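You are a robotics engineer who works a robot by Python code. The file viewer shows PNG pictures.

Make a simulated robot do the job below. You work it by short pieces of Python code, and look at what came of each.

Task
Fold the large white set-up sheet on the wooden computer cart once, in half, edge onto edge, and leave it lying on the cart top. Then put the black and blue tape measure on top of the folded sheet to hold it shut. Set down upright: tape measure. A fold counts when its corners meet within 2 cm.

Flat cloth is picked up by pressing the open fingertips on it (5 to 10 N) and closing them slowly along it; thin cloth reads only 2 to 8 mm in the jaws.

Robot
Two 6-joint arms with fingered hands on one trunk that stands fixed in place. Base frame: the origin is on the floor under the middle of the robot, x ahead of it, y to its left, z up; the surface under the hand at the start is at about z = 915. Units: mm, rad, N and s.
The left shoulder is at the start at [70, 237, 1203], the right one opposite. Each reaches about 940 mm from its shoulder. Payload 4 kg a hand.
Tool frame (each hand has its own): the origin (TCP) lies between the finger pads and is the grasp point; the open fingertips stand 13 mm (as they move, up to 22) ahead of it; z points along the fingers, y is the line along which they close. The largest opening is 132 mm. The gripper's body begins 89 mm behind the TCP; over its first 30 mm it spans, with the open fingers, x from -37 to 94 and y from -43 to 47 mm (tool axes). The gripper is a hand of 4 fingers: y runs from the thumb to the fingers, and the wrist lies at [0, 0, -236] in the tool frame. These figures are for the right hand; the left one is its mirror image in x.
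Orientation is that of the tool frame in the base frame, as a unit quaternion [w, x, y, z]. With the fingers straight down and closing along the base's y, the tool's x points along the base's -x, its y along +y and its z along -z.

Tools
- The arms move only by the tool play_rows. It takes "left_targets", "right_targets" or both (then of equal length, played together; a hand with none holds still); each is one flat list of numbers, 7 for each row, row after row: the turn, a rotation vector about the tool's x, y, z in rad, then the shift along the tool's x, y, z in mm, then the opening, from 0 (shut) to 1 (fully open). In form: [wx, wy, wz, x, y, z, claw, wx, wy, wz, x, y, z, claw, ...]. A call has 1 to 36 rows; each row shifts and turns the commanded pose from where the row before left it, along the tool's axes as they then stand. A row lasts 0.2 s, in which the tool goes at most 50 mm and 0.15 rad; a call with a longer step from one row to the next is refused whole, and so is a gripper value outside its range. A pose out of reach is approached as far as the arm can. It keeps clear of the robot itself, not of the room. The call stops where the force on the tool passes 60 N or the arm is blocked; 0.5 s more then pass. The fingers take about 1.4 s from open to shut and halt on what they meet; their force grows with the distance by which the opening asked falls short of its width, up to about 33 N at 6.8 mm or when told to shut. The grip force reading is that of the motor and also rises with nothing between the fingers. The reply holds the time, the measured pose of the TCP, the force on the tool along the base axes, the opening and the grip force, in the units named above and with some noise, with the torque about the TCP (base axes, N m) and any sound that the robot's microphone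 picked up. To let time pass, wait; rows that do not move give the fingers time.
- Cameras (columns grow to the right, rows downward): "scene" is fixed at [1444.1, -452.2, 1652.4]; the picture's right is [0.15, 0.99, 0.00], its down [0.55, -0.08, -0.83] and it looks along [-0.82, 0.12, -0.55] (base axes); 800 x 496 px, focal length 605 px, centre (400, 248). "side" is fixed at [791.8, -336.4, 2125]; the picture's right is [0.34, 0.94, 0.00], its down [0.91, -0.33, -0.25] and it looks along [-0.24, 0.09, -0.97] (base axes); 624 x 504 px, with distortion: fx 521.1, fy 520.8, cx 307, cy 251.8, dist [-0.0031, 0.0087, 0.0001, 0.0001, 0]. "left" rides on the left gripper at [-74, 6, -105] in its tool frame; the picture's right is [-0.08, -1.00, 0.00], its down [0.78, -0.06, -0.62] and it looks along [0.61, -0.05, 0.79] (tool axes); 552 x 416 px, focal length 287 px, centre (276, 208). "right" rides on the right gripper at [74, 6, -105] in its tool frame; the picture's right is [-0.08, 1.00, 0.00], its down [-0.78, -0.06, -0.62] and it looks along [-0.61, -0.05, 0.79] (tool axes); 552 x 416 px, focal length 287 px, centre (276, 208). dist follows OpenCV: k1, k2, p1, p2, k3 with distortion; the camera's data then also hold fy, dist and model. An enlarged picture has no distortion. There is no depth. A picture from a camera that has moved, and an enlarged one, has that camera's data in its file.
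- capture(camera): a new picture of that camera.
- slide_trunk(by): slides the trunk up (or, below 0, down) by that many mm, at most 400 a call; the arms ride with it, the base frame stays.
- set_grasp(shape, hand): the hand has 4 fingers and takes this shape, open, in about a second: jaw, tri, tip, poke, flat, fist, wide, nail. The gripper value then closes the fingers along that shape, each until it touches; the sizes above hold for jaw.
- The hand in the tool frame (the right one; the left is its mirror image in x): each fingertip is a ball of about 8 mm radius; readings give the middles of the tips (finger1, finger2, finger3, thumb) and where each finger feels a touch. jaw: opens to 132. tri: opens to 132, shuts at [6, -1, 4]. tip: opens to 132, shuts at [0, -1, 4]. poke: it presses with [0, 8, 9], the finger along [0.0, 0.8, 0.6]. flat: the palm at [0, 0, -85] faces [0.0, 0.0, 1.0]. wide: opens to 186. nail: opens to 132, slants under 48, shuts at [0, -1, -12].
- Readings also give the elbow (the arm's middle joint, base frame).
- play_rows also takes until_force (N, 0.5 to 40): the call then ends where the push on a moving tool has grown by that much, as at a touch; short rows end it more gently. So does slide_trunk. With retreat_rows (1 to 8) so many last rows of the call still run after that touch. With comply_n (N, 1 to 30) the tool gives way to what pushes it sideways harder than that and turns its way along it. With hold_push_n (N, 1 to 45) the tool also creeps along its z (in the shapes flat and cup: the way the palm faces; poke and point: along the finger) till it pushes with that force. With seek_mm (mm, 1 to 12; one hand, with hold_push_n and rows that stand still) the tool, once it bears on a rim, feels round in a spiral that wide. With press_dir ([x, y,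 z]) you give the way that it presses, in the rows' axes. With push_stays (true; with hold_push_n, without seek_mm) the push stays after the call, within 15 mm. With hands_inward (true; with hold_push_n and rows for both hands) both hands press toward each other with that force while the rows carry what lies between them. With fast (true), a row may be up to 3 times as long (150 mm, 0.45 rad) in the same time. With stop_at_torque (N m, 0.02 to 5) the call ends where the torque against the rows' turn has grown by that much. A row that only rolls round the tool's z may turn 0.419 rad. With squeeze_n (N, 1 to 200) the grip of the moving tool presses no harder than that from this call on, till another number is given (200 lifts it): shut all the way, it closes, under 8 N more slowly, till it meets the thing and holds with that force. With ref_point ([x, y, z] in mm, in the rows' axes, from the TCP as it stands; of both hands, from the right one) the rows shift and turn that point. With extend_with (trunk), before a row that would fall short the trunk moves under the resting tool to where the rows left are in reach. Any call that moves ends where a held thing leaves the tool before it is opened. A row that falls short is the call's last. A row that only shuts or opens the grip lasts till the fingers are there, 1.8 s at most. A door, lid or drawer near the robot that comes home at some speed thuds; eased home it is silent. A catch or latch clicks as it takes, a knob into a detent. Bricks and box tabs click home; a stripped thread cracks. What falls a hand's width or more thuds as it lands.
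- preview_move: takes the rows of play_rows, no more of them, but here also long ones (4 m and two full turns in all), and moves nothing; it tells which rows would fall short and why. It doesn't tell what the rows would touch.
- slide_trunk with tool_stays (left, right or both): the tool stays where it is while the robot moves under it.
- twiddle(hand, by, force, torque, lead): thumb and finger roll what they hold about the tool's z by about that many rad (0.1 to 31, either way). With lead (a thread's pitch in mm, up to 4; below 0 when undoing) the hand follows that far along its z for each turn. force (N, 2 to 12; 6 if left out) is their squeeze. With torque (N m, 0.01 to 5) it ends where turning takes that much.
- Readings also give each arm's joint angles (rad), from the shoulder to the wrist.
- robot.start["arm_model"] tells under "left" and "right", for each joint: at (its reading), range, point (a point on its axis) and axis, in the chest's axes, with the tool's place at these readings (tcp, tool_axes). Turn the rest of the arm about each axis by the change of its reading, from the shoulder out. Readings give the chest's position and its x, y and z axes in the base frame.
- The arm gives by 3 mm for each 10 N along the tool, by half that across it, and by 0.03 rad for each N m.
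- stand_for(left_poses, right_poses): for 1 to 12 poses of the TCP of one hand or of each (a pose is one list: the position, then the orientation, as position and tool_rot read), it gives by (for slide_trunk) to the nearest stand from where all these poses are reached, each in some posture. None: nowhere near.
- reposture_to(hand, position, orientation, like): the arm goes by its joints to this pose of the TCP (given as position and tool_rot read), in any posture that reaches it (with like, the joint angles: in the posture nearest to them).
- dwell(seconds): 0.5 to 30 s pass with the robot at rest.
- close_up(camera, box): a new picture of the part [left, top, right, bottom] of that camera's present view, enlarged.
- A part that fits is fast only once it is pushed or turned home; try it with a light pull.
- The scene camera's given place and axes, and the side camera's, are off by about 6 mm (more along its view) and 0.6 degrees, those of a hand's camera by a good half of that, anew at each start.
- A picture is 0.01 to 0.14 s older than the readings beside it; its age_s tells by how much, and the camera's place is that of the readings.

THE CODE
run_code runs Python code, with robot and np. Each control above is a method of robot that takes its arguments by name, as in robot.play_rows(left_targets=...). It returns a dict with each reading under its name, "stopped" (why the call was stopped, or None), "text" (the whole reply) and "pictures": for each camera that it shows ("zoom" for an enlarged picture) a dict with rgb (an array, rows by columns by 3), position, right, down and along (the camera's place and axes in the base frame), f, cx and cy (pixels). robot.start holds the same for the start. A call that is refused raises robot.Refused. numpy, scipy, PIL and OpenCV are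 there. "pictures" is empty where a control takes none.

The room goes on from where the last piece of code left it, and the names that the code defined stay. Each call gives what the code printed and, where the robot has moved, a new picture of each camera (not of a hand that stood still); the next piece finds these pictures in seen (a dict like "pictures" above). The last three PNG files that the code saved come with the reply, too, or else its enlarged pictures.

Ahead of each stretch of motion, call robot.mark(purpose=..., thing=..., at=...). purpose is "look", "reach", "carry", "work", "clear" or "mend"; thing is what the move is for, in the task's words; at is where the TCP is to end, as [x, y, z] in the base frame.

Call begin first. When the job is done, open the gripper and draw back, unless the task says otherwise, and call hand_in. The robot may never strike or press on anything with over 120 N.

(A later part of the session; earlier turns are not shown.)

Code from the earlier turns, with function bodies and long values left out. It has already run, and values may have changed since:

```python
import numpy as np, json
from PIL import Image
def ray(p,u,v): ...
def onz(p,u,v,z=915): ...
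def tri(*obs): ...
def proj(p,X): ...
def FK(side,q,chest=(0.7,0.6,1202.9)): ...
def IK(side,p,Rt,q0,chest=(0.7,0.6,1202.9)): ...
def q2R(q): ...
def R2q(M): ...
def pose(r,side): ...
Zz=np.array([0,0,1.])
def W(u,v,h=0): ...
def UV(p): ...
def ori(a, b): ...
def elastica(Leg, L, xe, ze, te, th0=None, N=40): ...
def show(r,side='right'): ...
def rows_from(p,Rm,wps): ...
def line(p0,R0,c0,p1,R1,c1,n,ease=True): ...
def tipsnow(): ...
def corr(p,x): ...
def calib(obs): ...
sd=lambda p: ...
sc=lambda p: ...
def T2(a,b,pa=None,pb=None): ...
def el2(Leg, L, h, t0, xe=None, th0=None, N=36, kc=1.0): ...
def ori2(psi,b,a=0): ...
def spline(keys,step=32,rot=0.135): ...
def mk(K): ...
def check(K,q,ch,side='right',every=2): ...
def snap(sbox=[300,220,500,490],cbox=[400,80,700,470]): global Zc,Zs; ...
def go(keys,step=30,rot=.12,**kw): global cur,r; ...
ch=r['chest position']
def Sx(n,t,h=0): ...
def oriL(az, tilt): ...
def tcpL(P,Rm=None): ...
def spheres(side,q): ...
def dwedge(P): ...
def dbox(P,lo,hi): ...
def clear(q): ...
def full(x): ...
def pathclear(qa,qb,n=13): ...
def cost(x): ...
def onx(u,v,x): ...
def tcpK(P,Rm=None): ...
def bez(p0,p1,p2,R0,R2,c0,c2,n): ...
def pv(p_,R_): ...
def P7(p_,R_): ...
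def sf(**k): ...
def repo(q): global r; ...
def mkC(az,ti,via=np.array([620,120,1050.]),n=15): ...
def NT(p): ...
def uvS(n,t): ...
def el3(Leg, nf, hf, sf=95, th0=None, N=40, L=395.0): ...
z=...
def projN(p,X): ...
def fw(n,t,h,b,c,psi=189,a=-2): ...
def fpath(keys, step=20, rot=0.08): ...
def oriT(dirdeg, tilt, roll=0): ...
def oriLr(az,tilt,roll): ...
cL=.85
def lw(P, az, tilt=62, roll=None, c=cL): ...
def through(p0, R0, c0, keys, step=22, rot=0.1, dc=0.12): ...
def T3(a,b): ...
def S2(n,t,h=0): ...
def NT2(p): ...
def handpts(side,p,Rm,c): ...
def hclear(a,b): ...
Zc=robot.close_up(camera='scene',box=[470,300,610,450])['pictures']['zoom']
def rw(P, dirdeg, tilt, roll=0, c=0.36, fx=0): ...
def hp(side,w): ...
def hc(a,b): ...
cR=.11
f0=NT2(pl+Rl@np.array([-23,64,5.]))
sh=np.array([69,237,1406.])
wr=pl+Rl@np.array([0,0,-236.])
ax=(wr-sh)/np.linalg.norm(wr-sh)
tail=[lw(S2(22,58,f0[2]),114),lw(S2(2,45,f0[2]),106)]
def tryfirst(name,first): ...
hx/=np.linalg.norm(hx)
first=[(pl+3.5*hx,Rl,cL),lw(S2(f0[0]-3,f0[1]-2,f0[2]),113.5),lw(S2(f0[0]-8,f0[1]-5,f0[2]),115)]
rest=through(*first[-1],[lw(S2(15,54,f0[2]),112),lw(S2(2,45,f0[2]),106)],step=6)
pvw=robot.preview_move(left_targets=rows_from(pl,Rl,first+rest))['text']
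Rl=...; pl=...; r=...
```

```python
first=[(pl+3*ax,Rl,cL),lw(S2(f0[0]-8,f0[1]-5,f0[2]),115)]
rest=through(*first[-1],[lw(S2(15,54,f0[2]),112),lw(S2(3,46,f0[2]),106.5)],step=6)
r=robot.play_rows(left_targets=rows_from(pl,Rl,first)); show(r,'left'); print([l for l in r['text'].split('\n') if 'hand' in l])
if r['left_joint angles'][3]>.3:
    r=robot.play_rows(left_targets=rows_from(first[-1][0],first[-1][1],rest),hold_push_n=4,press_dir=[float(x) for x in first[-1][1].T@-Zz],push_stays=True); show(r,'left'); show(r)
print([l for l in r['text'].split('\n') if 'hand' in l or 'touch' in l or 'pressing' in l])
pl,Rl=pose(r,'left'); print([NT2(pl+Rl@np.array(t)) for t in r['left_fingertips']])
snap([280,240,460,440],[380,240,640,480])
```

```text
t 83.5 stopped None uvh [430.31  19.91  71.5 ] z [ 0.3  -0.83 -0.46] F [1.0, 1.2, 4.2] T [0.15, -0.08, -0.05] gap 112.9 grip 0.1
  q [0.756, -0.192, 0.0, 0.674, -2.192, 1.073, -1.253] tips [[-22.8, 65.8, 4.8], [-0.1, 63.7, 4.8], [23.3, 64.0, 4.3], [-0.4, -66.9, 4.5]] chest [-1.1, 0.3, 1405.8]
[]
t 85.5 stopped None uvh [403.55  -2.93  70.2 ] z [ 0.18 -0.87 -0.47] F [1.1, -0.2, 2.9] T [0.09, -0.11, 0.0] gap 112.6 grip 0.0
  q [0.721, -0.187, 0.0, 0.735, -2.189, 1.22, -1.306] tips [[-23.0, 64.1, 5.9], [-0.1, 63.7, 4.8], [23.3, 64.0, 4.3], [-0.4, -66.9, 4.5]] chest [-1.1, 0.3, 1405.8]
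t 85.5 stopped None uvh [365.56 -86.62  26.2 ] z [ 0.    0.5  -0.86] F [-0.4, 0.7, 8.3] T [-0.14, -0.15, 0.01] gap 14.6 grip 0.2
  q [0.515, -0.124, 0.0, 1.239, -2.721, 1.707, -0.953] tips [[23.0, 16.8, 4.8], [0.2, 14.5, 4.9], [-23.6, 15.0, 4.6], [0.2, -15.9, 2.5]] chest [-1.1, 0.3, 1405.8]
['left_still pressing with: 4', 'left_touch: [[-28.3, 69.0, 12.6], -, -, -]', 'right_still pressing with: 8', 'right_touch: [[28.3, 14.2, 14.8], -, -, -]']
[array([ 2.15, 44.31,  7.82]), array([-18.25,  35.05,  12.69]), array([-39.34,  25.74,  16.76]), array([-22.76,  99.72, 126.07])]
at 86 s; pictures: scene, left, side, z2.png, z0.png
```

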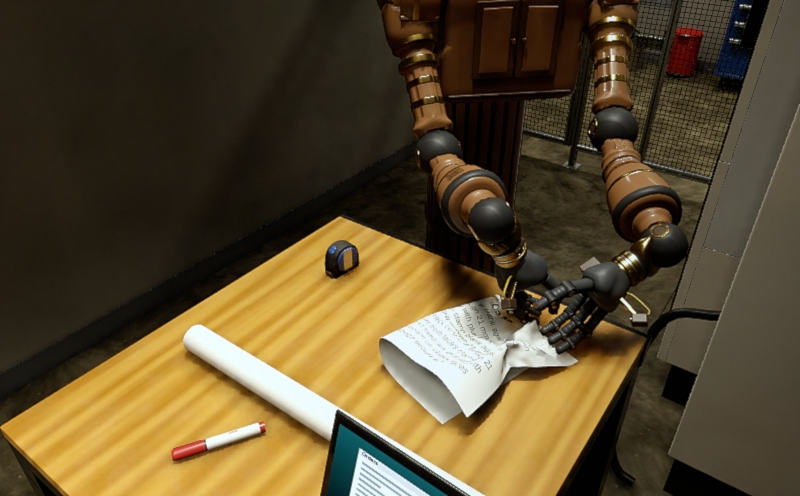

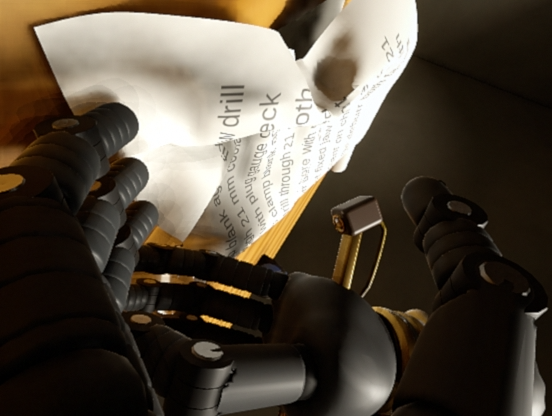

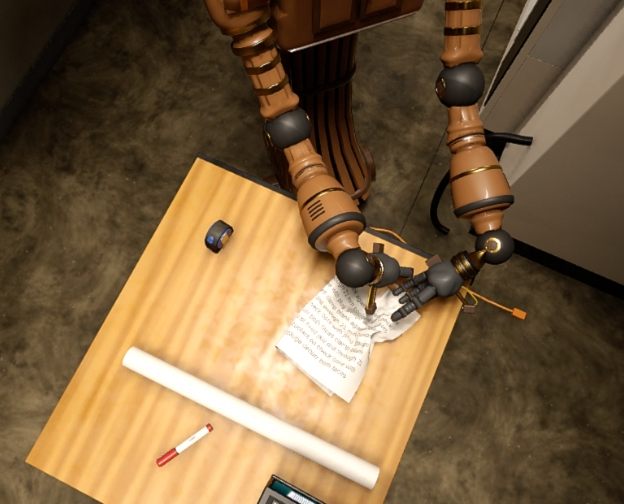

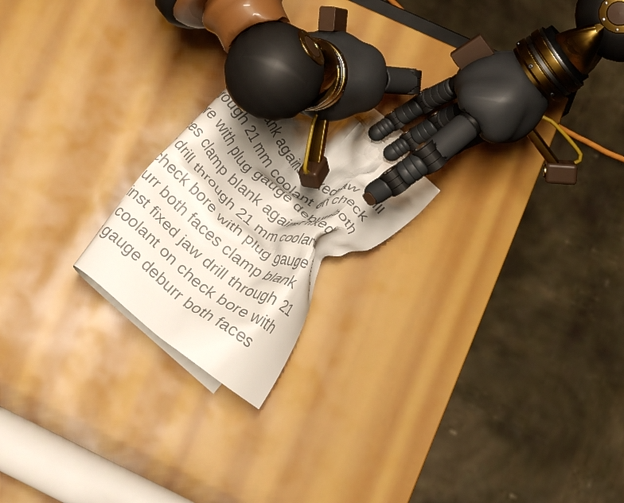

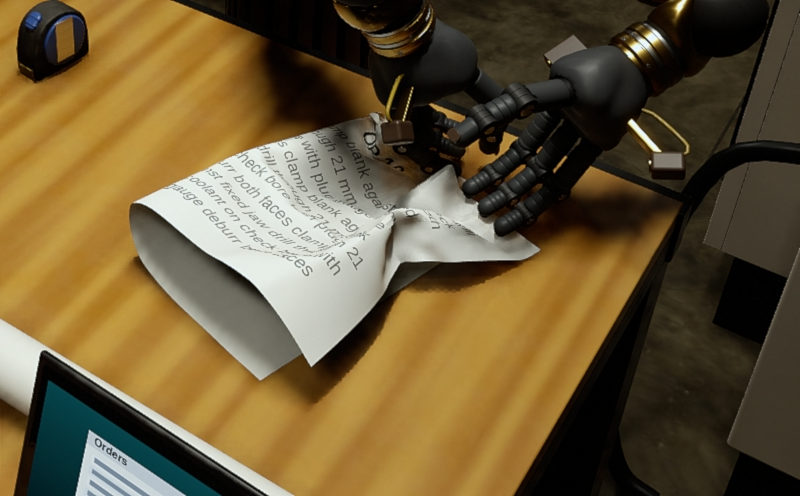

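```python
for n,a,b in [('A',(259,409),(311,367)),('B',(214,393),(260,379)),('D',(440,190),(540,251)),('apexB',(74,268),(130,206)),('ridge',(322,237),(393,214))]:
    x,e=T3(a,b); print(n,NT2(x),e)
print('base front',NT2(onz(sc(Zc),441,264)),NT2(onz(sc(Zc),385,297)),NT2(onz(sc(Zc),302,354)))
HR=robot.capture(camera='right')['pictures']['right']; Image.fromarray(HR['rgb']).resize((1104,832)).save('z1.png')
Zs=robot.close_up(camera='side',box=[335,245,445,365])['pictures']['zoom']; Image.fromarray(Zs['rgb']).save('z2.png')
Zc=robot.close_up(camera='scene',box=[480,285,590,385])['pictures']['zoom']; Image.fromarray(Zc['rgb']).save('z0.png')
```

```text
A [-16.13 297.3   37.79] [0.43 0.43]
B [-54.55 305.38   1.99] [0.45 0.45]
D [33.85 40.99  0.74] [0.69 0.69]
apexB [-214.11  277.7    58.73] [0.08 0.08]
ridge [-45.47 146.78  64.97] [4.04 4.04]
base front [-20.28 109.62   0.  ] [-33.68 171.85   0.  ] [-47.26 263.91   0.  ]
at 86 s; pictures: z1.png, z2.png, z0.png
```

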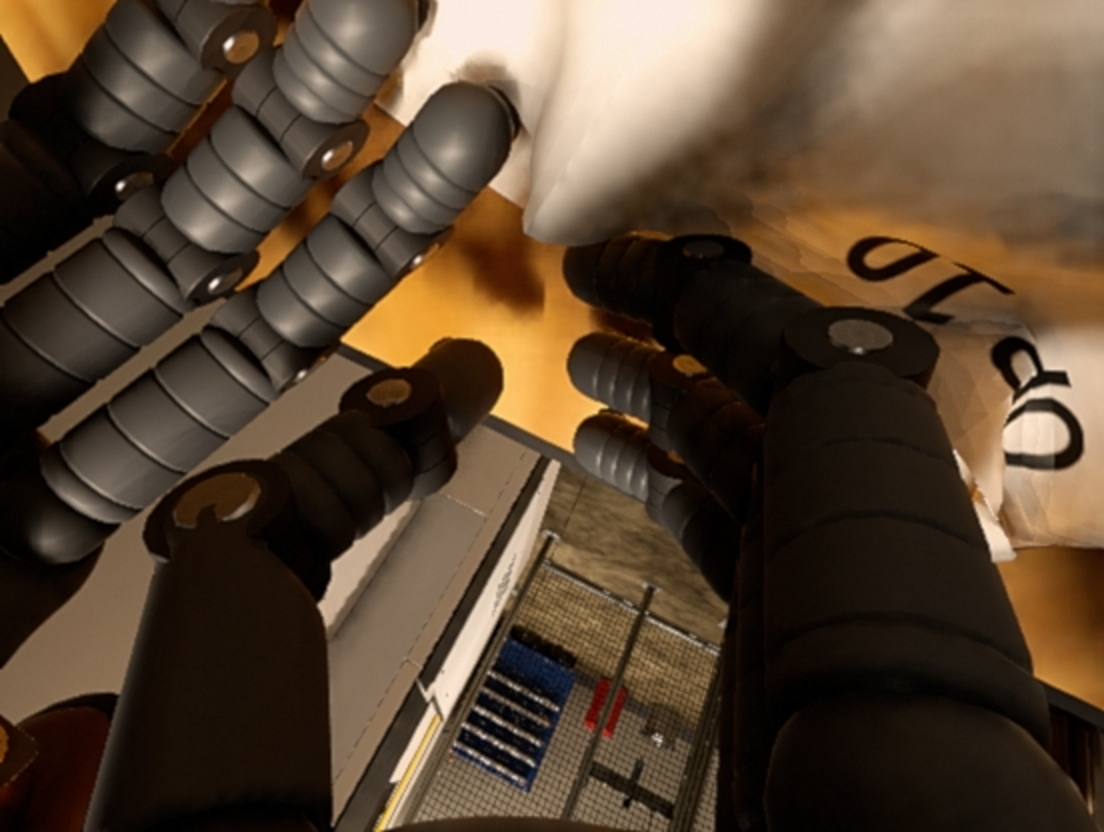

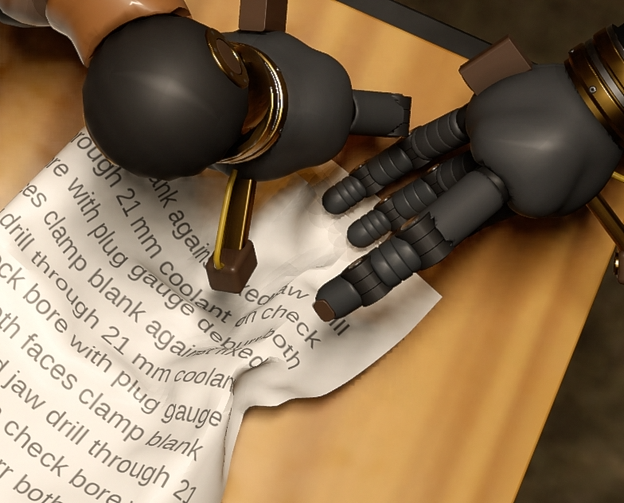

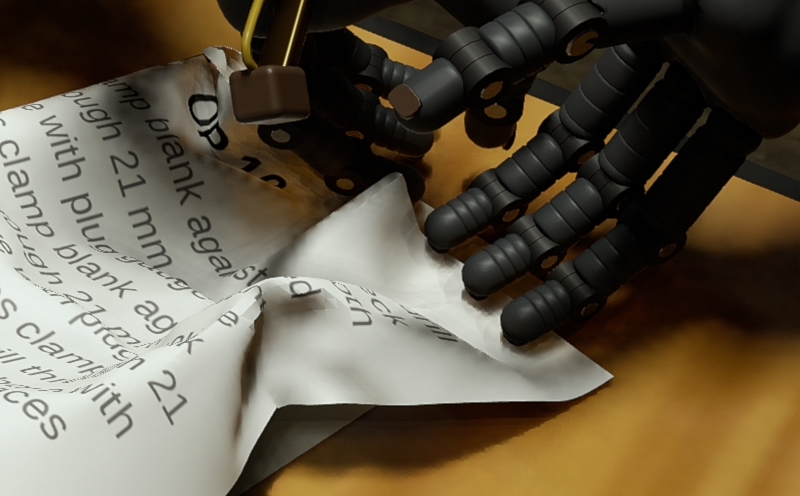

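```python
pl,Rl=pose(r,'left'); p,Rm=pose(r,'right')
wL=through(pl,Rl,cL,[lw(S2(12,50,26),110,62,8),lw(S2(22,32,48),112,63,3,1.)],step=14)
wR=through(p,Rm,cR,[(p+16*Zz,Rm,cR),rw(S2(-92,40,52),55,28,6,.15,0),rw(S2(-88,62,58),48,29,0,.15,0)],step=16)
n0=3; N=max(len(wL),len(wR)+n0)
wL2=wL+[wL[-1]]*(N-len(wL)); wR2=[(p,Rm,cR)]*n0+wR; wR2+=[wR2[-1]]*(N-len(wR2))
print([round(hc(hp('left',a),hp('right',b))) for a,b in zip(wL2,wR2)])
qL,qR=r['left_joint angles'],r['right_joint angles']
for a,b in zip(wL2,wR2): qL,e=IK('left',a[0],a[1],qL,ch); qR,e2=IK('right',b[0],b[1],qR,ch); print(qL[[0,1,3,4]],round(e,1),qR[[0,1,3,4,5]],round(e2,1))
pvw=robot.preview_move(left_targets=rows_from(pl,Rl,wL2),right_targets=rows_from(p,Rm,wR2))['text']; print(pvw)
```

```text
[8, 9, 7, 8, 9, 12, 17, 20, 27, 34, 37]
[ 0.72 -0.19  0.77 -2.2 ] 0.0 [ 0.52 -0.13  1.25 -2.72  1.72] 0.0
[ 0.69 -0.2   0.85 -2.23] 0.0 [ 0.52 -0.13  1.25 -2.72  1.72] 0.0
[ 0.65 -0.2   0.94 -2.26] 0.0 [ 0.52 -0.13  1.25 -2.72  1.72] 0.0
[ 0.61 -0.2   1.05 -2.29] 0.0 [ 0.52 -0.13  1.27 -2.72  1.73] 0.0
[ 0.59 -0.2   1.1  -2.3 ] 0.0 [ 0.51 -0.13  1.31 -2.73  1.75] 0.0
[ 0.59 -0.2   1.1  -2.3 ] 0.0 [ 0.49 -0.13  1.37 -2.74  1.75] 0.0
[ 0.59 -0.2   1.1  -2.3 ] 0.0 [ 0.48 -0.1   1.41 -2.75  1.73] 0.0
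[ 0.59 -0.2   1.1  -2.3 ] 0.0 [ 0.48 -0.08  1.43 -2.75  1.71] 0.0
[ 0.59 -0.2   1.1  -2.3 ] 0.0 [ 0.47 -0.07  1.46 -2.77  1.67] 0.0
[ 0.59 -0.2   1.1  -2.3 ] 0.0 [ 0.45 -0.08  1.5  -2.83  1.62] 0.0
[ 0.59 -0.2   1.1  -2.3 ] 0.0 [ 0.44 -0.08  1.52 -2.85  1.6 ] 0.0
every row is in reach
left fingertips at the last pose, as now bent (base frame): [[713.0, -40.0, 970.0], [692.0, -49.0, 972.0], [670.0, -57.0, 973.0], [719.0, -100.0, 1088.0]]
right fingertips at the last pose, as now bent (base frame): [[664.0, -144.0, 969.0], [647.0, -128.0, 969.0], [630.0, -113.0, 969.0], [665.0, -109.0, 986.0]]
at 86 s; pictures: scene, side
```

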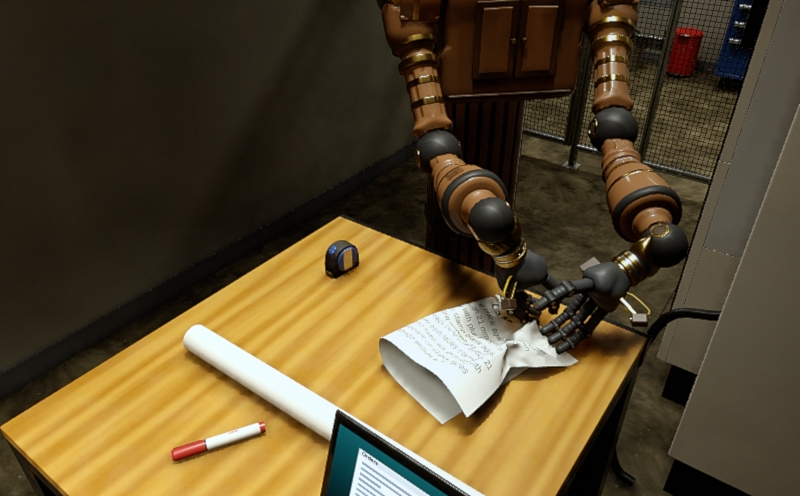

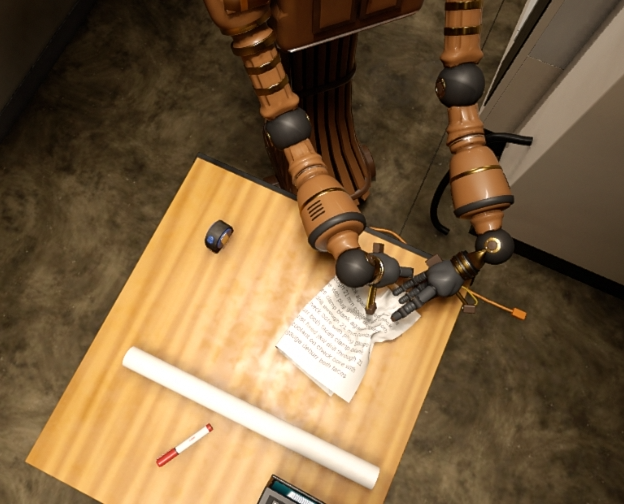

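```python
import inspect
snap([280,240,460,440],[380,240,640,480])
```

```text
at 86 s; pictures: z2.png, z0.png
```

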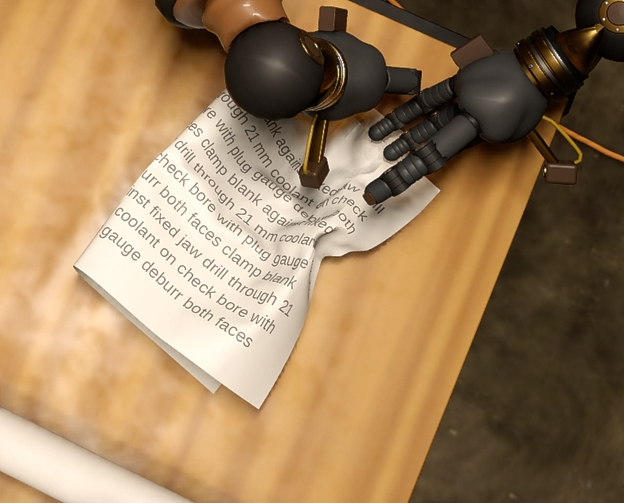

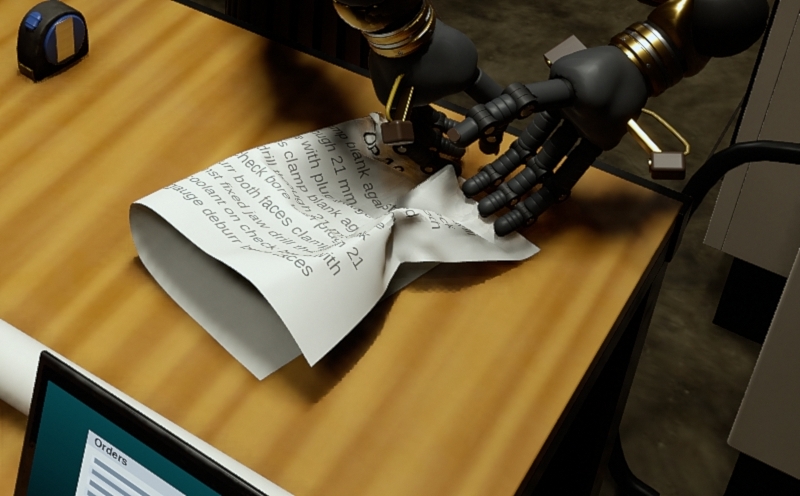

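```python
robot.mark(purpose='mend',thing='set-up sheet',at=[float(x) for x in wR2[-1][0]])
r=robot.play_rows(left_targets=rows_from(pl,Rl,wL2), right_targets=rows_from(p,Rm,wR2))
show(r,'left'); show(r,'right')
snap([280,240,460,440],[380,240,640,480])
```

```text
t 89.3 stopped None uvh [417.29 -10.43 116.5 ] z [ 0.3  -0.84 -0.45] F [-0.9, 0.4, 1.0] T [-0.01, 0.0, 0.02] gap 131.5 grip 0.1
  q [0.595, -0.199, 0.0, 1.077, -2.276, 1.237, -1.196] tips [[-22.8, 73.8, 4.8], [-0.3, 75.2, 5.5], [22.8, 73.7, 4.5], [0.7, -77.3, 2.8]] chest [0.7, 0.6, 1405.9]
t 89.3 stopped None uvh [348.09 -12.37  66.6 ] z [ 0.31  0.37 -0.88] F [0.7, -0.1, -0.3] T [0.01, 0.04, 0.01] gap 19.6 grip 0.1
  q [0.44, -0.073, 0.0, 1.496, -2.841, 1.587, -0.759] tips [[22.7, 18.6, 5.6], [0.4, 18.1, 5.2], [-22.8, 18.1, 5.1], [0.8, -19.2, 2.1]] chest [0.7, 0.6, 1405.9]
at 89 s; pictures: scene, right, left, side, z2.png, z0.png
```

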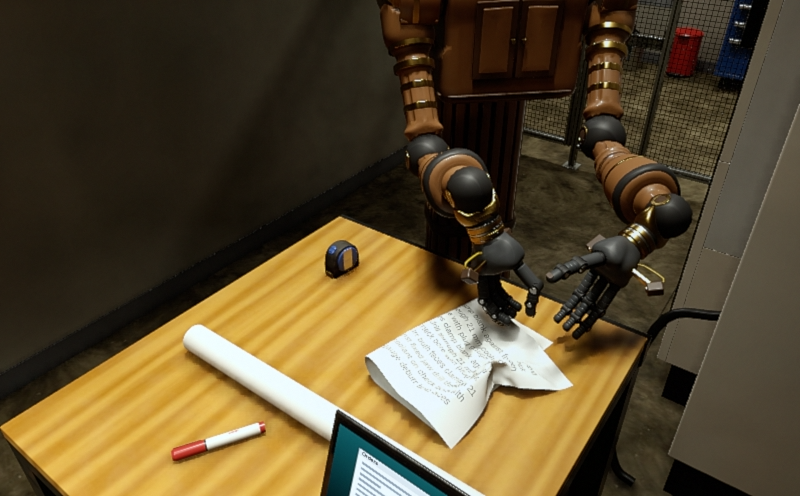

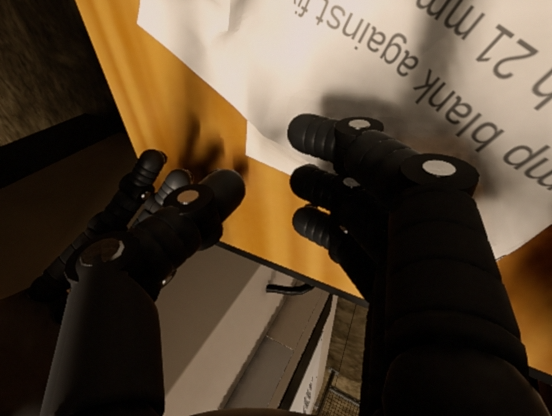

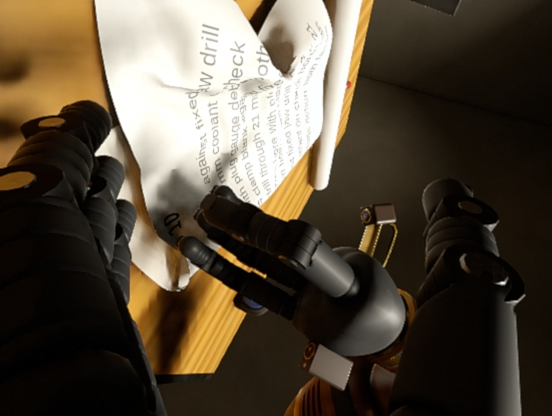

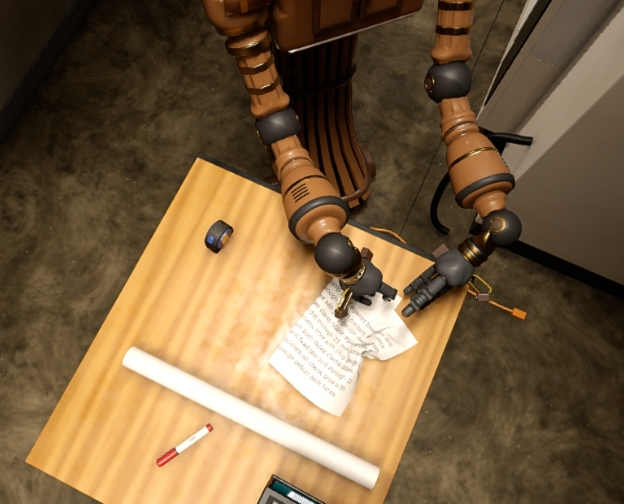

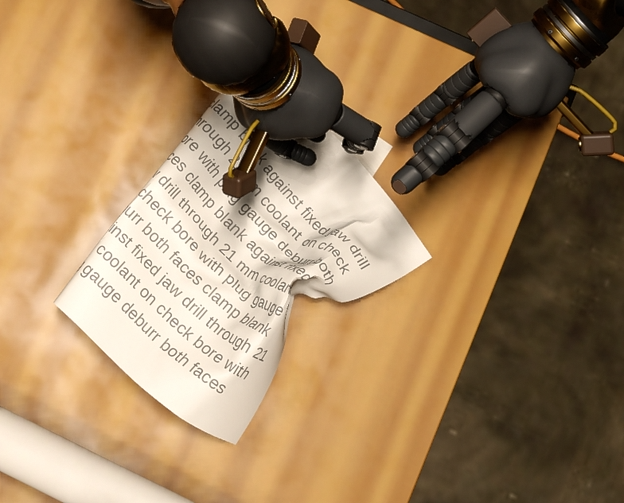

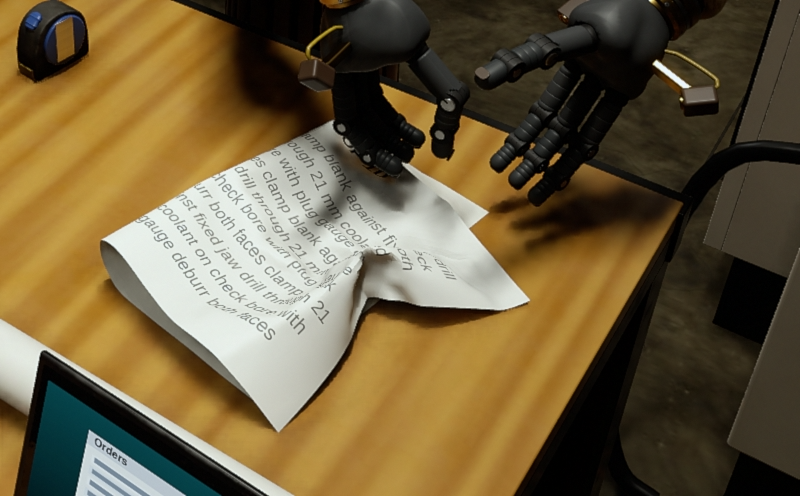

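```python
for nm,a,b in [('C',(391,147),(488,212)),('D',(431,258),(529,301)),('A',(237,444),(280,431)),('loopB',(55,303),(101,243)),('ridge',(293,283),(368,256)),('dartbase',(341,303),(418,306)),('cross',(373,176),(469,228))]:
    x,e=T3(a,b); print(nm,np.round(x,1),np.round(NT2(x),1),round(e,1))
z=robot.close_up(camera='side',box=[320,260,430,370])['pictures']['zoom']; Image.fromarray(z['rgb']).save('z3.png')
z=robot.close_up(camera='scene',box=[450,280,590,400])['pictures']['zoom']; Image.fromarray(z['rgb']).save('z4.png')
z=robot.close_up(camera='left',box=[60,0,360,310])['pictures']['zoom']; Image.fromarray(z['rgb']).save('z5.png')
```

```text
Traceback (most recent call last):
  File "code90", line 2, in <module>
    x,e=T3(a,b); print(nm,np.round(x,1),np.round(NT2(x),1),round(e,1))
                                                           ~~~~~^^^^^
TypeError: type numpy.ndarray doesn't define __round__ method
at 89 s; pictures: none, as the robot has not moved
```

```python
for nm,a,b in [('C',(391,147),(488,212)),('D',(431,258),(529,301)),('A',(237,444),(280,431)),('loopB',(55,303),(101,243)),('ridge',(293,283),(368,256)),('dartbase',(341,303),(418,306)),('cross',(373,176),(469,228))]:
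    x,e=T3(a,b); print(nm,np.round(x,1),np.round(NT2(x),1),np.round(e,1))
Z3=robot.close_up(camera='side',box=[320,260,430,370])['pictures']['zoom']; Image.fromarray(Z3['rgb']).save('z3.png')
Z4=robot.close_up(camera='scene',box=[450,280,590,400])['pictures']['zoom']; Image.fromarray(Z4['rgb']).save('z4.png')
Z5=robot.close_up(camera='left',box=[60,0,360,310])['pictures']['zoom']; Image.fromarray(Z5['rgb']).save('z5.png')
```

```text
C [674.6 -62.2 915.9] [-23.6  28.4   0.9] [0. 0.]
D [781.8 -67.8 918.1] [ 55.7 100.8   3.1] [0.5 0.5]
A [ 874.1 -291.5  916.4] [-15.  332.3   1.4] [0.2 0.2]
loopB [ 707.1 -401.8  957.1] [-214.   311.5   42.1] [0.1 0.1]
ridge [ 761.8 -199.7  966.7] [-43.5 190.   51.7] [0.4 0.4]
dartbase [ 791.3 -163.8  937.1] [  2.1 181.1  22.1] [1.3 1.3]
cross [694.7 -88.1 919.1] [-24.5  61.2   4.1] [1. 1.]
at 89 s; pictures: z3.png, z4.png, z5.png
```

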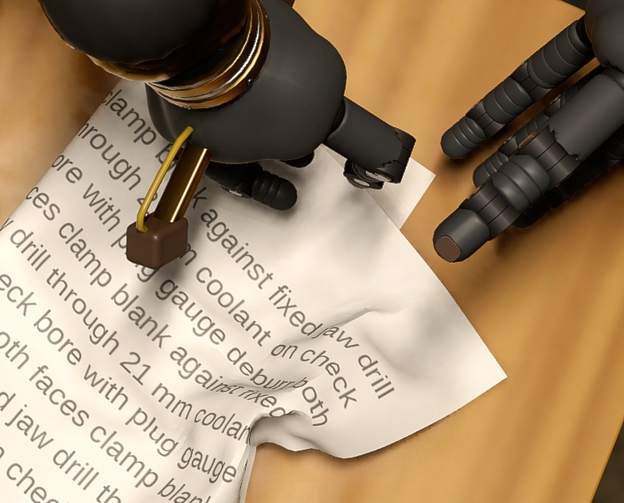

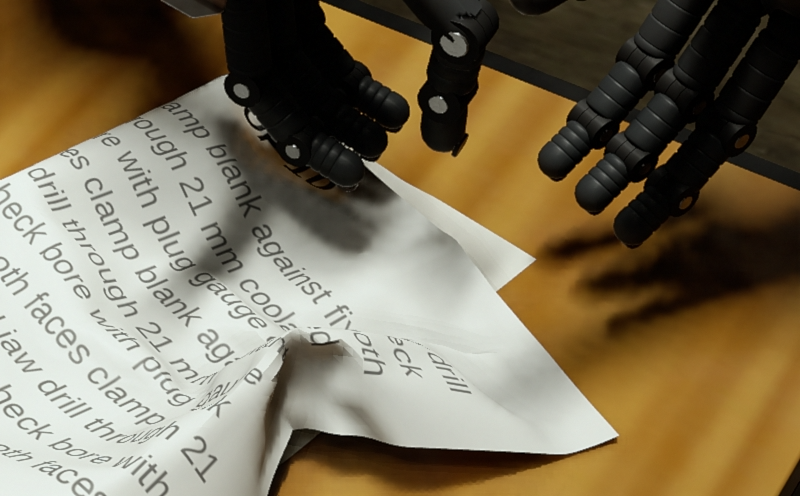

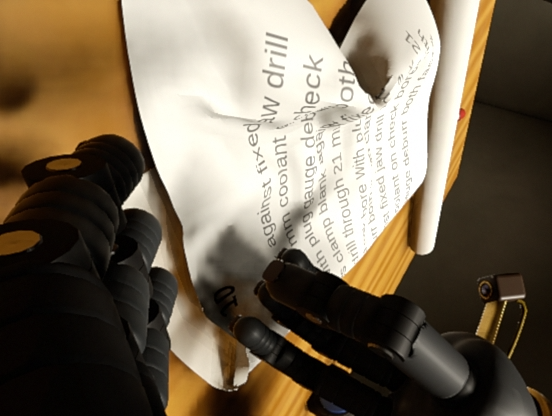

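```python
Z6=robot.close_up(camera='right',box=[120,0,400,210])['pictures']['zoom']; Image.fromarray(Z6['rgb']).save('z6.png')
Z7=robot.close_up(camera='left',box=[110,80,260,260])['pictures']['zoom']; Image.fromarray(Z7['rgb']).save('z7.png')
for nm,P in [('C',S2(-23.6,28.4,1)),('D',S2(55.7,100.8,3)),('cross',S2(-24.5,61.2,4)),('low-80',S2(-103,26,0)),('low-165',S2(-188,24,0))]:
    print(nm,np.round(proj(Z6,P)),np.round(proj(Z7,P)),np.round(proj(sc(Z4),P)),np.round(proj(sd(Z3),P)))
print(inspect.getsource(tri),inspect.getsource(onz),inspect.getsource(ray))
```

```text
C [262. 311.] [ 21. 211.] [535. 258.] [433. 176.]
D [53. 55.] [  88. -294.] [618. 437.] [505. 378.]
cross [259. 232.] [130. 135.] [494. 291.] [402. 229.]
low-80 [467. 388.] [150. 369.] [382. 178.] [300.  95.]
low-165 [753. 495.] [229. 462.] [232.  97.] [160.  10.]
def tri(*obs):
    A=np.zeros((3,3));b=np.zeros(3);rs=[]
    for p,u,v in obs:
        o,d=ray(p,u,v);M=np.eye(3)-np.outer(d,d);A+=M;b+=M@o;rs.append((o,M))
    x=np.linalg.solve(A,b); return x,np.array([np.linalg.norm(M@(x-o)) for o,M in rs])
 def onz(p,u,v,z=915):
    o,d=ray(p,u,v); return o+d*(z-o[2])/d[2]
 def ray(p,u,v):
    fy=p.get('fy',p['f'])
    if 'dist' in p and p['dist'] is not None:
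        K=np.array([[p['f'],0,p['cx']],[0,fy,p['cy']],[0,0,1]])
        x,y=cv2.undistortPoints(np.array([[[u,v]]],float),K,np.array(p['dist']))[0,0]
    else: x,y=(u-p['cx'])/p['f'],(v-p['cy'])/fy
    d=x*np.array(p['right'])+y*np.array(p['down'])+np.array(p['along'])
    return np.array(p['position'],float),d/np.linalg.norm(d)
at 89 s; pictures: z6.png, z7.png
```

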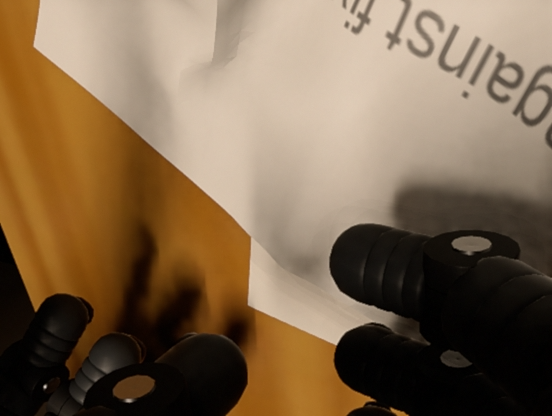

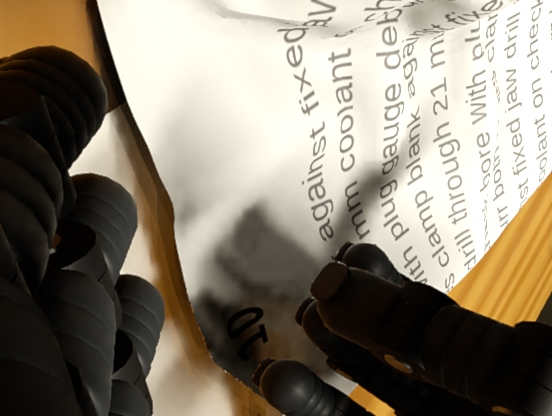

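```python
def dens(pts,n=12):
    pts=np.array(pts,float); return np.concatenate([np.linspace(a,b,n,endpoint=False) for a,b in zip(pts[:-1],pts[1:])]+[pts[-1:]])
def curve(camA,ptsA,camB,ptsB):
    o=[]
    for a in ptsA:
        c=[tri((camA,*a),(camB,*b)) for b in dens(ptsB,20)]
        x,e=min(c,key=lambda k:k[1][0]); o.append(x); print(a,np.round(NT2(x),1),np.round(e[0],1))
    return o
e7=[(100,20),(122,105),(150,160),(174,208),(176,250),(190,300),(210,352),(255,392)]
e4=[(618,437),(560,368),(497,292),(455,238),(420,213),(365,163)]
e3=[(506,378),(450,295),(400,228),(372,196),(322,146)]
curve(sd(Z3),e3,sc(Z4),e4); print(); curve(Z7,e7,sd(Z3),e3+[(270,95)]);print(); curve(Z7,e7,sc(Z4),e4+[(300,110)])
print(NT2(onz(Z5,232,388,920)), NT2(onz(sc(Z4),225,76,935)), NT2(onz(sc(Z4),365,163,915)),NT2(onz(sc(Zc),379,298,915)),NT2(onz(sc(Zc),362,311,915)))
x,e=tri((Z5,232,388),(sc(Z4),225,76)); print(NT2(x),e)
```

```text
(506, 378) [ 56.  100.6   3. ] 0.3
(450, 295) [12.6 78.   2.1] 0.0
(400, 228) [-26.   62.3   7.9] 0.1
(372, 196) [-46.2  56.6  14.8] 0.1
(322, 146) [-80.4  47.   14.4] 0.2

(100, 20) [ 1.6 72.4 -1.1] 0.2
(122, 105) [-17.7  64.6   2. ] 0.2
(150, 160) [-30.9  60.5   8.3] 0.1
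(174, 208) [-44.3  56.9  13.3] 0.2
(176, 250) [-59.8  51.8  10.5] 0.1
(190, 300) [-80.3  46.4  10.7] 0.2
(210, 352) [-103.6   40.8   13.3] 0.2
(255, 392) [-116.4   40.1   29.3] 0.9

(100, 20) [ 3.  71.7  0.4] 0.3
(122, 105) [-16.7  64.    3.5] 0.2
(150, 160) [-30.6  60.3   8.5] 0.1
(174, 208) [-43.9  56.7  13.5] 0.2
(176, 250) [-57.5  50.9  12.5] 0.1
(190, 300) [-77.9  45.8  12.4] 0.1
(210, 352) [-101.7   40.3   14.9] 0.3
(255, 392) [-125.7   41.6   24.2] 0.1
[-214.53   25.91    5.  ] [-185.79   34.99   20.  ] [-114.49   22.59    0.  ] [-36.64 175.99   0.  ] [-38.68 196.73   0.  ]
[-193.     24.31   12.97] [2.32 2.32]
at 89 s; pictures: none, as the robot has not moved
```

```python
C3=S2(-23.6,28.4); a3=np.radians(39.4-4.3); n3=np.array([np.cos(a3),np.sin(a3),0]); t3=np.array([np.sin(a3),-np.cos(a3),0])
def S3(n,t,h=0): return C3+n*n3+t*t3+h*Zz
def NT3(p): d=np.array(p)-C3; return np.array([d@n3,d@t3,p[2]-915])
ch=np.array(r['chest position']); qL=np.array(r['left_joint angles']); qR=np.array(r['right_joint angles'])
for az in (112,118,125):
    w=lw(S3(-9,14,8),az,63,0,1.); q=IK('left',w[0],w[1],qL,ch); print(az,q, np.round(clear(q[0])))
wl=lw(S3(-9,14,8),118,63,0,1.)
for d,tl in ((48,29),(55,27),(60,25),(40,34)):
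  for c in (.15,.36,.6):
    o=[]
    for P,dd in ((S3(-85,55,8),d-6),(S3(-170,42,8),d+6)):
        w=rw(P,dd,tl,0,c,0); q=IK('right',w[0],w[1],qR,ch); o.append((np.round(q[0],2),np.round(q[1:],1),round(hc(hp('left',wl),hp('right',w)))))
    print(d,tl,c,o)
```

```text
112 (array([ 0.45, -0.3 ,  0.  ,  1.16, -2.39,  1.15, -1.28]), np.float64(8.476194501481991e-12)) [330. 100. -21.]
118 (array([ 0.4 , -0.34,  0.  ,  1.22, -2.46,  1.08, -1.21]), np.float64(1.58242945403214e-13)) [344.  83. -21.]
125 (array([ 0.35, -0.38,  0.  ,  1.28, -2.56,  0.98, -1.12]), np.float64(3.9762520308097015e-13)) [360.  66. -21.]
48 29 0.15 [(array([ 0.35, -0.03,  0.  ,  1.49, -2.84,  1.46, -0.7 ]), array([0.]), 21), (array([ 0.19,  0.12,  0.  ,  1.71, -2.62,  1.58, -0.86]), array([0.]), 69)]
48 29 0.36 [(array([ 0.38, -0.05,  0.  ,  1.46, -2.86,  1.46, -0.7 ]), array([0.]), 16), (array([ 0.21,  0.09,  0.  ,  1.71, -2.65,  1.59, -0.85]), array([0.]), 50)]
48 29 0.6 [(array([ 0.42, -0.06,  0.  ,  1.43, -2.86,  1.46, -0.7 ]), array([1.9]), 5), (array([ 0.24,  0.06,  0.  ,  1.7 , -2.68,  1.61, -0.85]), array([0.]), 34)]
55 27 0.15 [(array([ 0.4 , -0.02,  0.  ,  1.44, -2.81,  1.51, -0.82]), array([0.]), 22), (array([ 0.23,  0.11,  0.  ,  1.67, -2.62,  1.64, -0.97]), array([0.]), 68)]
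55 27 0.36 [(array([ 0.42, -0.04,  0.  ,  1.42, -2.83,  1.52, -0.81]), array([0.]), 17), (array([ 0.25,  0.08,  0.  ,  1.67, -2.65,  1.66, -0.97]), array([0.]), 50)]
55 27 0.6 [(array([ 0.45, -0.07,  0.  ,  1.39, -2.86,  1.52, -0.8 ]), array([0.]), 3), (array([ 0.27,  0.05,  0.  ,  1.66, -2.68,  1.67, -0.96]), array([0.]), 31)]
60 25 0.15 [(array([ 0.43, -0.02,  0.  ,  1.4 , -2.82,  1.56, -0.9 ]), array([0.]), 19), (array([ 0.26,  0.1 ,  0.  ,  1.64, -2.64,  1.7 , -1.05]), array([0.]), 68)]
60 25 0.36 [(array([ 0.45, -0.05,  0.  ,  1.37, -2.84,  1.56, -0.89]), array([0.]), 12), (array([ 0.27,  0.07,  0.  ,  1.64, -2.67,  1.71, -1.05]), array([0.]), 50)]
60 25 0.6 [(array([ 0.48, -0.07,  0.  ,  1.35, -2.86,  1.56, -0.88]), array([0.]), -1), (array([ 0.29,  0.03,  0.  ,  1.63, -2.71,  1.72, -1.05]), array([0.]), 29)]
40 34 0.15 [(array([ 0.28, -0.03,  0.  ,  1.56, -2.85,  1.35, -0.58]), array([0.]), 18), (array([ 0.11,  0.14,  0.  ,  1.77, -2.59,  1.45, -0.73]), array([0.]), 71)]
40 34 0.36 [(array([ 0.31, -0.05,  0.  ,  1.54, -2.86,  1.36, -0.58]), array([0.3]), 16), (array([ 0.14,  0.11,  0.  ,  1.77, -2.62,  1.47, -0.73]), array([0.]), 56)]
40 34 0.6 [(array([ 0.35, -0.06,  0.  ,  1.51, -2.86,  1.36, -0.58]), array([2.4]), 4), (array([ 0.17,  0.08,  0.  ,  1.76, -2.65,  1.49, -0.73]), array([0.]), 46)]
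at 89 s; pictures: none, as the robot has not moved
```

```python
pl,Rl=pose(r,'left'); p,Rm=pose(r,'right')
def pv(side,w,p0=None,R0=None,c0=1.):
    p0,R0=pose(r,side)
    wp=through(p0,R0,c0,[w])
    o=robot.preview_move(**{side+'_targets':rows_from(p0,R0,wp)})
    return o['text'][:230]
for sh in ((0,0),(0,-25),(0,-50),(-20,-60)):
  for az,tl in ((95,66),(105,66),(115,66)):
    w=lw(S3(-9+sh[0],16+sh[1],8),az,tl,0,1.); q=IK('left',w[0],w[1],qL,ch); print(sh,az,tl,np.round(q[0],2),round(q[1],1),pv('left',w)[:110])
```

```text
(0, 0) 95 66 [ 0.63 -0.22  0.    0.86 -2.16  1.34 -1.54] 0.0 every row is in reach
left fingertips at the last pose, as now bent (base frame): [[676.0, -80.0, 923.0], [654
(0, 0) 105 66 [ 0.51 -0.25  0.    1.05 -2.24  1.22 -1.4 ] 0.0 left hand would fall short: row 3, 4, 5 (row 3: the arm would meet the robot's body; short by 5.0 mm and 0.017
(0, 0) 115 66 [ 0.41 -0.3   0.    1.18 -2.35  1.09 -1.29] 0.0 left hand would fall short: row 2, 3, 4, 5 (row 2: the arm would meet the robot's body; short by 5.0 mm and 0.
(0, -25) 95 66 [ 0.56 -0.19  0.    0.99 -2.16  1.39 -1.51] 0.0 every row is in reach
left fingertips at the last pose, as now bent (base frame): [[662.0, -60.0, 922.0], [639
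(0, -25) 105 66 [ 0.45 -0.23  0.    1.15 -2.23  1.27 -1.38] 0.0 left hand would fall short: row 4, 5 (row 4: the arm would meet the robot's body; short by 18.0 mm and 0.035 r
(0, -25) 115 66 [ 0.36 -0.28  0.    1.28 -2.34  1.14 -1.27] 0.0 left hand would fall short: row 2, 3, 4, 5 (row 2: the arm would meet the robot's body; short by 3.0 mm and 0.
(0, -50) 95 66 [ 0.5  -0.16  0.    1.09 -2.14  1.43 -1.48] 0.0 every row is in reach
left fingertips at the last pose, as now bent (base frame): [[647.0, -39.0, 922.0], [625
(0, -50) 105 66 [ 0.39 -0.2   0.    1.24 -2.21  1.31 -1.36] 0.0 left hand would fall short: row 4, 5 (row 4: the arm would meet the robot's body; short by 12.0 mm and 0.017 r
(0, -50) 115 66 [ 0.3  -0.25  0.    1.36 -2.32  1.18 -1.26] 0.0 left hand would fall short: row 3, 4, 5 (row 3: the arm would meet the robot's body; short by 21.0 mm and 0.03
(-20, -60) 95 66 [ 0.42 -0.18  0.    1.2  -2.17  1.46 -1.45] 0.0 every row is in reach
left fingertips at the last pose, as now bent (base frame): [[625.0, -43.0, 922.0], [603
(-20, -60) 105 66 [ 0.33 -0.22  0.    1.34 -2.24  1.33 -1.35] 0.0 left hand would fall short: row 3, 4, 5, 6 (row 3: the arm would meet the robot's body; short by 7.0 mm and 0.
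(-20, -60) 115 66 [ 0.24 -0.27  0.    1.45 -2.35  1.2  -1.25] 0.0 left hand would fall short: row 2, 3, 4, 5, 6 (row 2: the arm would meet the robot's body; short by 4.0 mm and
at 89 s; pictures: scene, side
```

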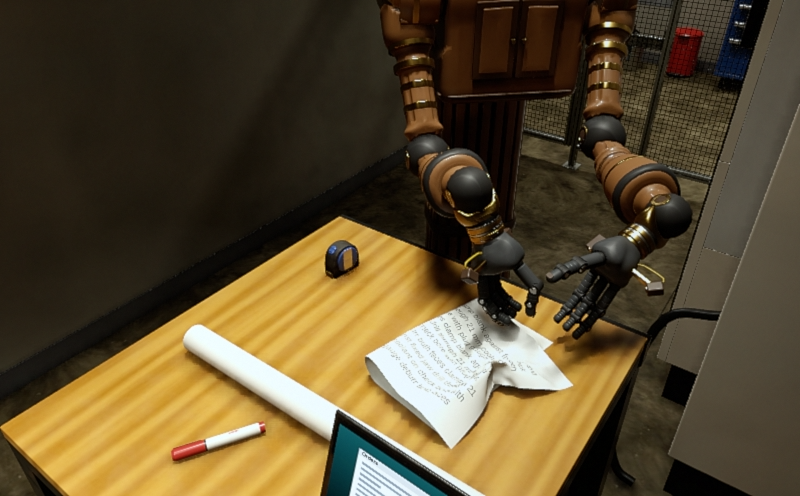

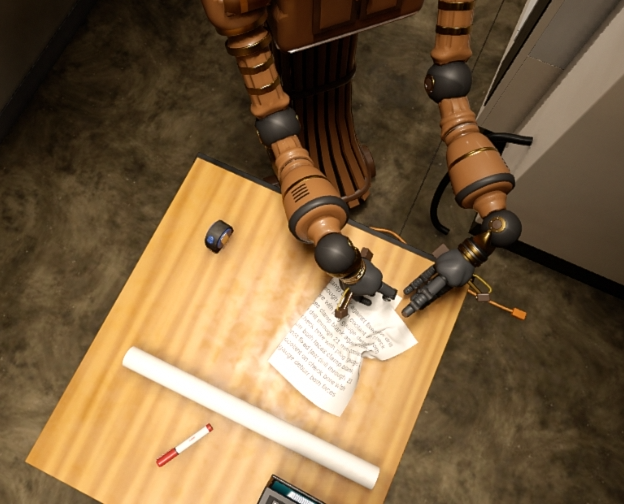

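```python
for az,tl,cl in ((96,66,1.),(96,70,1.),(96,63,.85),(96,58,.7),(96,72,.95)):
  wl=lw(S3(-7,18,8),az,tl,0,cl); q=IK('left',wl[0],wl[1],qL,ch); o=hp('left',wl)
  print('L',az,tl,cl,np.round(q[0],2),'low',np.round((o[0][:,2]-915-o[1])[[1,2,3,4,5,6,7,8]],0), np.round(np.min(o[0][36:,2]-915-o[1][36:])))
  for d,t_,c,n_ in ((45,31,.15,-88),(45,33,.15,-95),(38,35,.15,-90),(50,30,.05,-92)):
    w=rw(S3(n_,52,8),d,t_,0,c,0); qq=IK('right',w[0],w[1],qR,ch); a=hp('right',w)
    D_=np.linalg.norm(o[0][:,None]-a[0][None],axis=2)-o[1][:,None]-a[1][None]; i,j=np.unravel_index(D_.argmin(),D_.shape)
    print('    R',d,t_,c,n_,np.round(qq[0][4],2),round(D_.min()),i,j)
```

```text
L 96 66 1.0 [ 0.63 -0.22  0.    0.86 -2.16  1.32 -1.53] low [ 0.  3.  6. 14. 23. 32. 45. 58.] 79.0
    R 45 31 0.15 -88 -2.78 21 27 35
    R 45 33 0.15 -95 -2.73 27 27 34
    R 38 35 0.15 -90 -2.78 25 27 34
    R 50 30 0.05 -92 -2.73 30 27 35
L 96 70 1.0 [ 0.63 -0.2   0.    0.83 -2.07  1.31 -1.59] low [ 0.  2.  5. 13. 21. 30. 42. 54.] 74.0
    R 45 31 0.15 -88 -2.78 26 27 35
    R 45 33 0.15 -95 -2.73 31 27 34
    R 38 35 0.15 -90 -2.78 30 27 34
    R 50 30 0.05 -92 -2.73 35 27 35
L 96 63 0.85 [ 0.63 -0.23  0.    0.86 -2.22  1.32 -1.52] low [-1.  1.  2. 10. 18. 26. 39. 53.] 75.0
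    R 45 31 0.15 -88 -2.78 5 27 34
    R 45 33 0.15 -95 -2.73 10 27 34
    R 38 35 0.15 -90 -2.78 7 27 34
    R 50 30 0.05 -92 -2.73 14 27 34
L 96 58 0.7 [ 0.64 -0.24  0.    0.86 -2.33  1.32 -1.48] low [-2. -1. -1.  6. 14. 22. 36. 49.] 73.0
    R 45 31 0.15 -88 -2.78 -8 27 34
    R 45 33 0.15 -95 -2.73 -6 27 33
    R 38 35 0.15 -90 -2.78 -11 27 33
    R 50 30 0.05 -92 -2.73 0 27 33
L 96 72 0.95 [ 0.63 -0.18  0.    0.8  -2.01  1.31 -1.63] low [-0.  1.  3. 10. 17. 25. 37. 49.] 67.0
    R 45 31 0.15 -88 -2.78 25 27 35
    R 45 33 0.15 -95 -2.73 29 27 34
    R 38 35 0.15 -90 -2.78 28 27 34
    R 50 30 0.05 -92 -2.73 34 27 34
at 89 s; pictures: none, as the robot has not moved
```

```python
wl=lw(S3(-7,18,10.5),96,66,0,1.)
kL=[lw(S3(6,10,34),99,65,0,1.),lw(S3(-6,15,18),96,66,0,1.),wl]
kR=[rw(S3(-84,50,57),43,32,0,.15,0),rw(S3(-88,52,54),42,33,0,.15,0)]
wL=through(pl,Rl,1.,kL,step=14,rot=.08); wR=through(p,Rm,.15,kR,step=12,rot=.05)
n=max(len(wL),len(wR)); wL+=[wL[-1]]*(n-len(wL)); wR+=[wR[-1]]*(n-len(wR))
gaps=[round(hc(hp('left',a),hp('right',b))) for a,b in zip(wL,wR)]; print(n,gaps)
o=robot.preview_move(left_targets=rows_from(pl,Rl,wL),right_targets=rows_from(p,Rm,wR)); print(o['text'][:200])
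if min(gaps)>10 and 'short' not in o['text'][:300]:
    robot.mark(purpose='reach',thing='set-up sheet',at=[float(x) for x in wl[0]])
    r=robot.play_rows(left_targets=rows_from(pl,Rl,wL),right_targets=rows_from(p,Rm,wR))
    show(r,'left'); show(r,'right')
    pl,Rl=pose(r,'left'); p,Rm=pose(r,'right')
    print([np.round(NT3(pl+Rl@np.array(v)),1) for v in r['left_fingertips']])
    snap([320,255,430,365],[440,270,600,400])
```

```text
7 [38, 31, 23, 15, 4, -6, -10]
every row is in reach
left fingertips at the last pose, as now bent (base frame): [[679.0, -81.0, 925.0], [656.0, -83.0, 924.0], [634.0, -86.0, 925.0], [663.0, -142.0, 1063.0]]
right fingertips at the
at 89 s; pictures: scene, side
```

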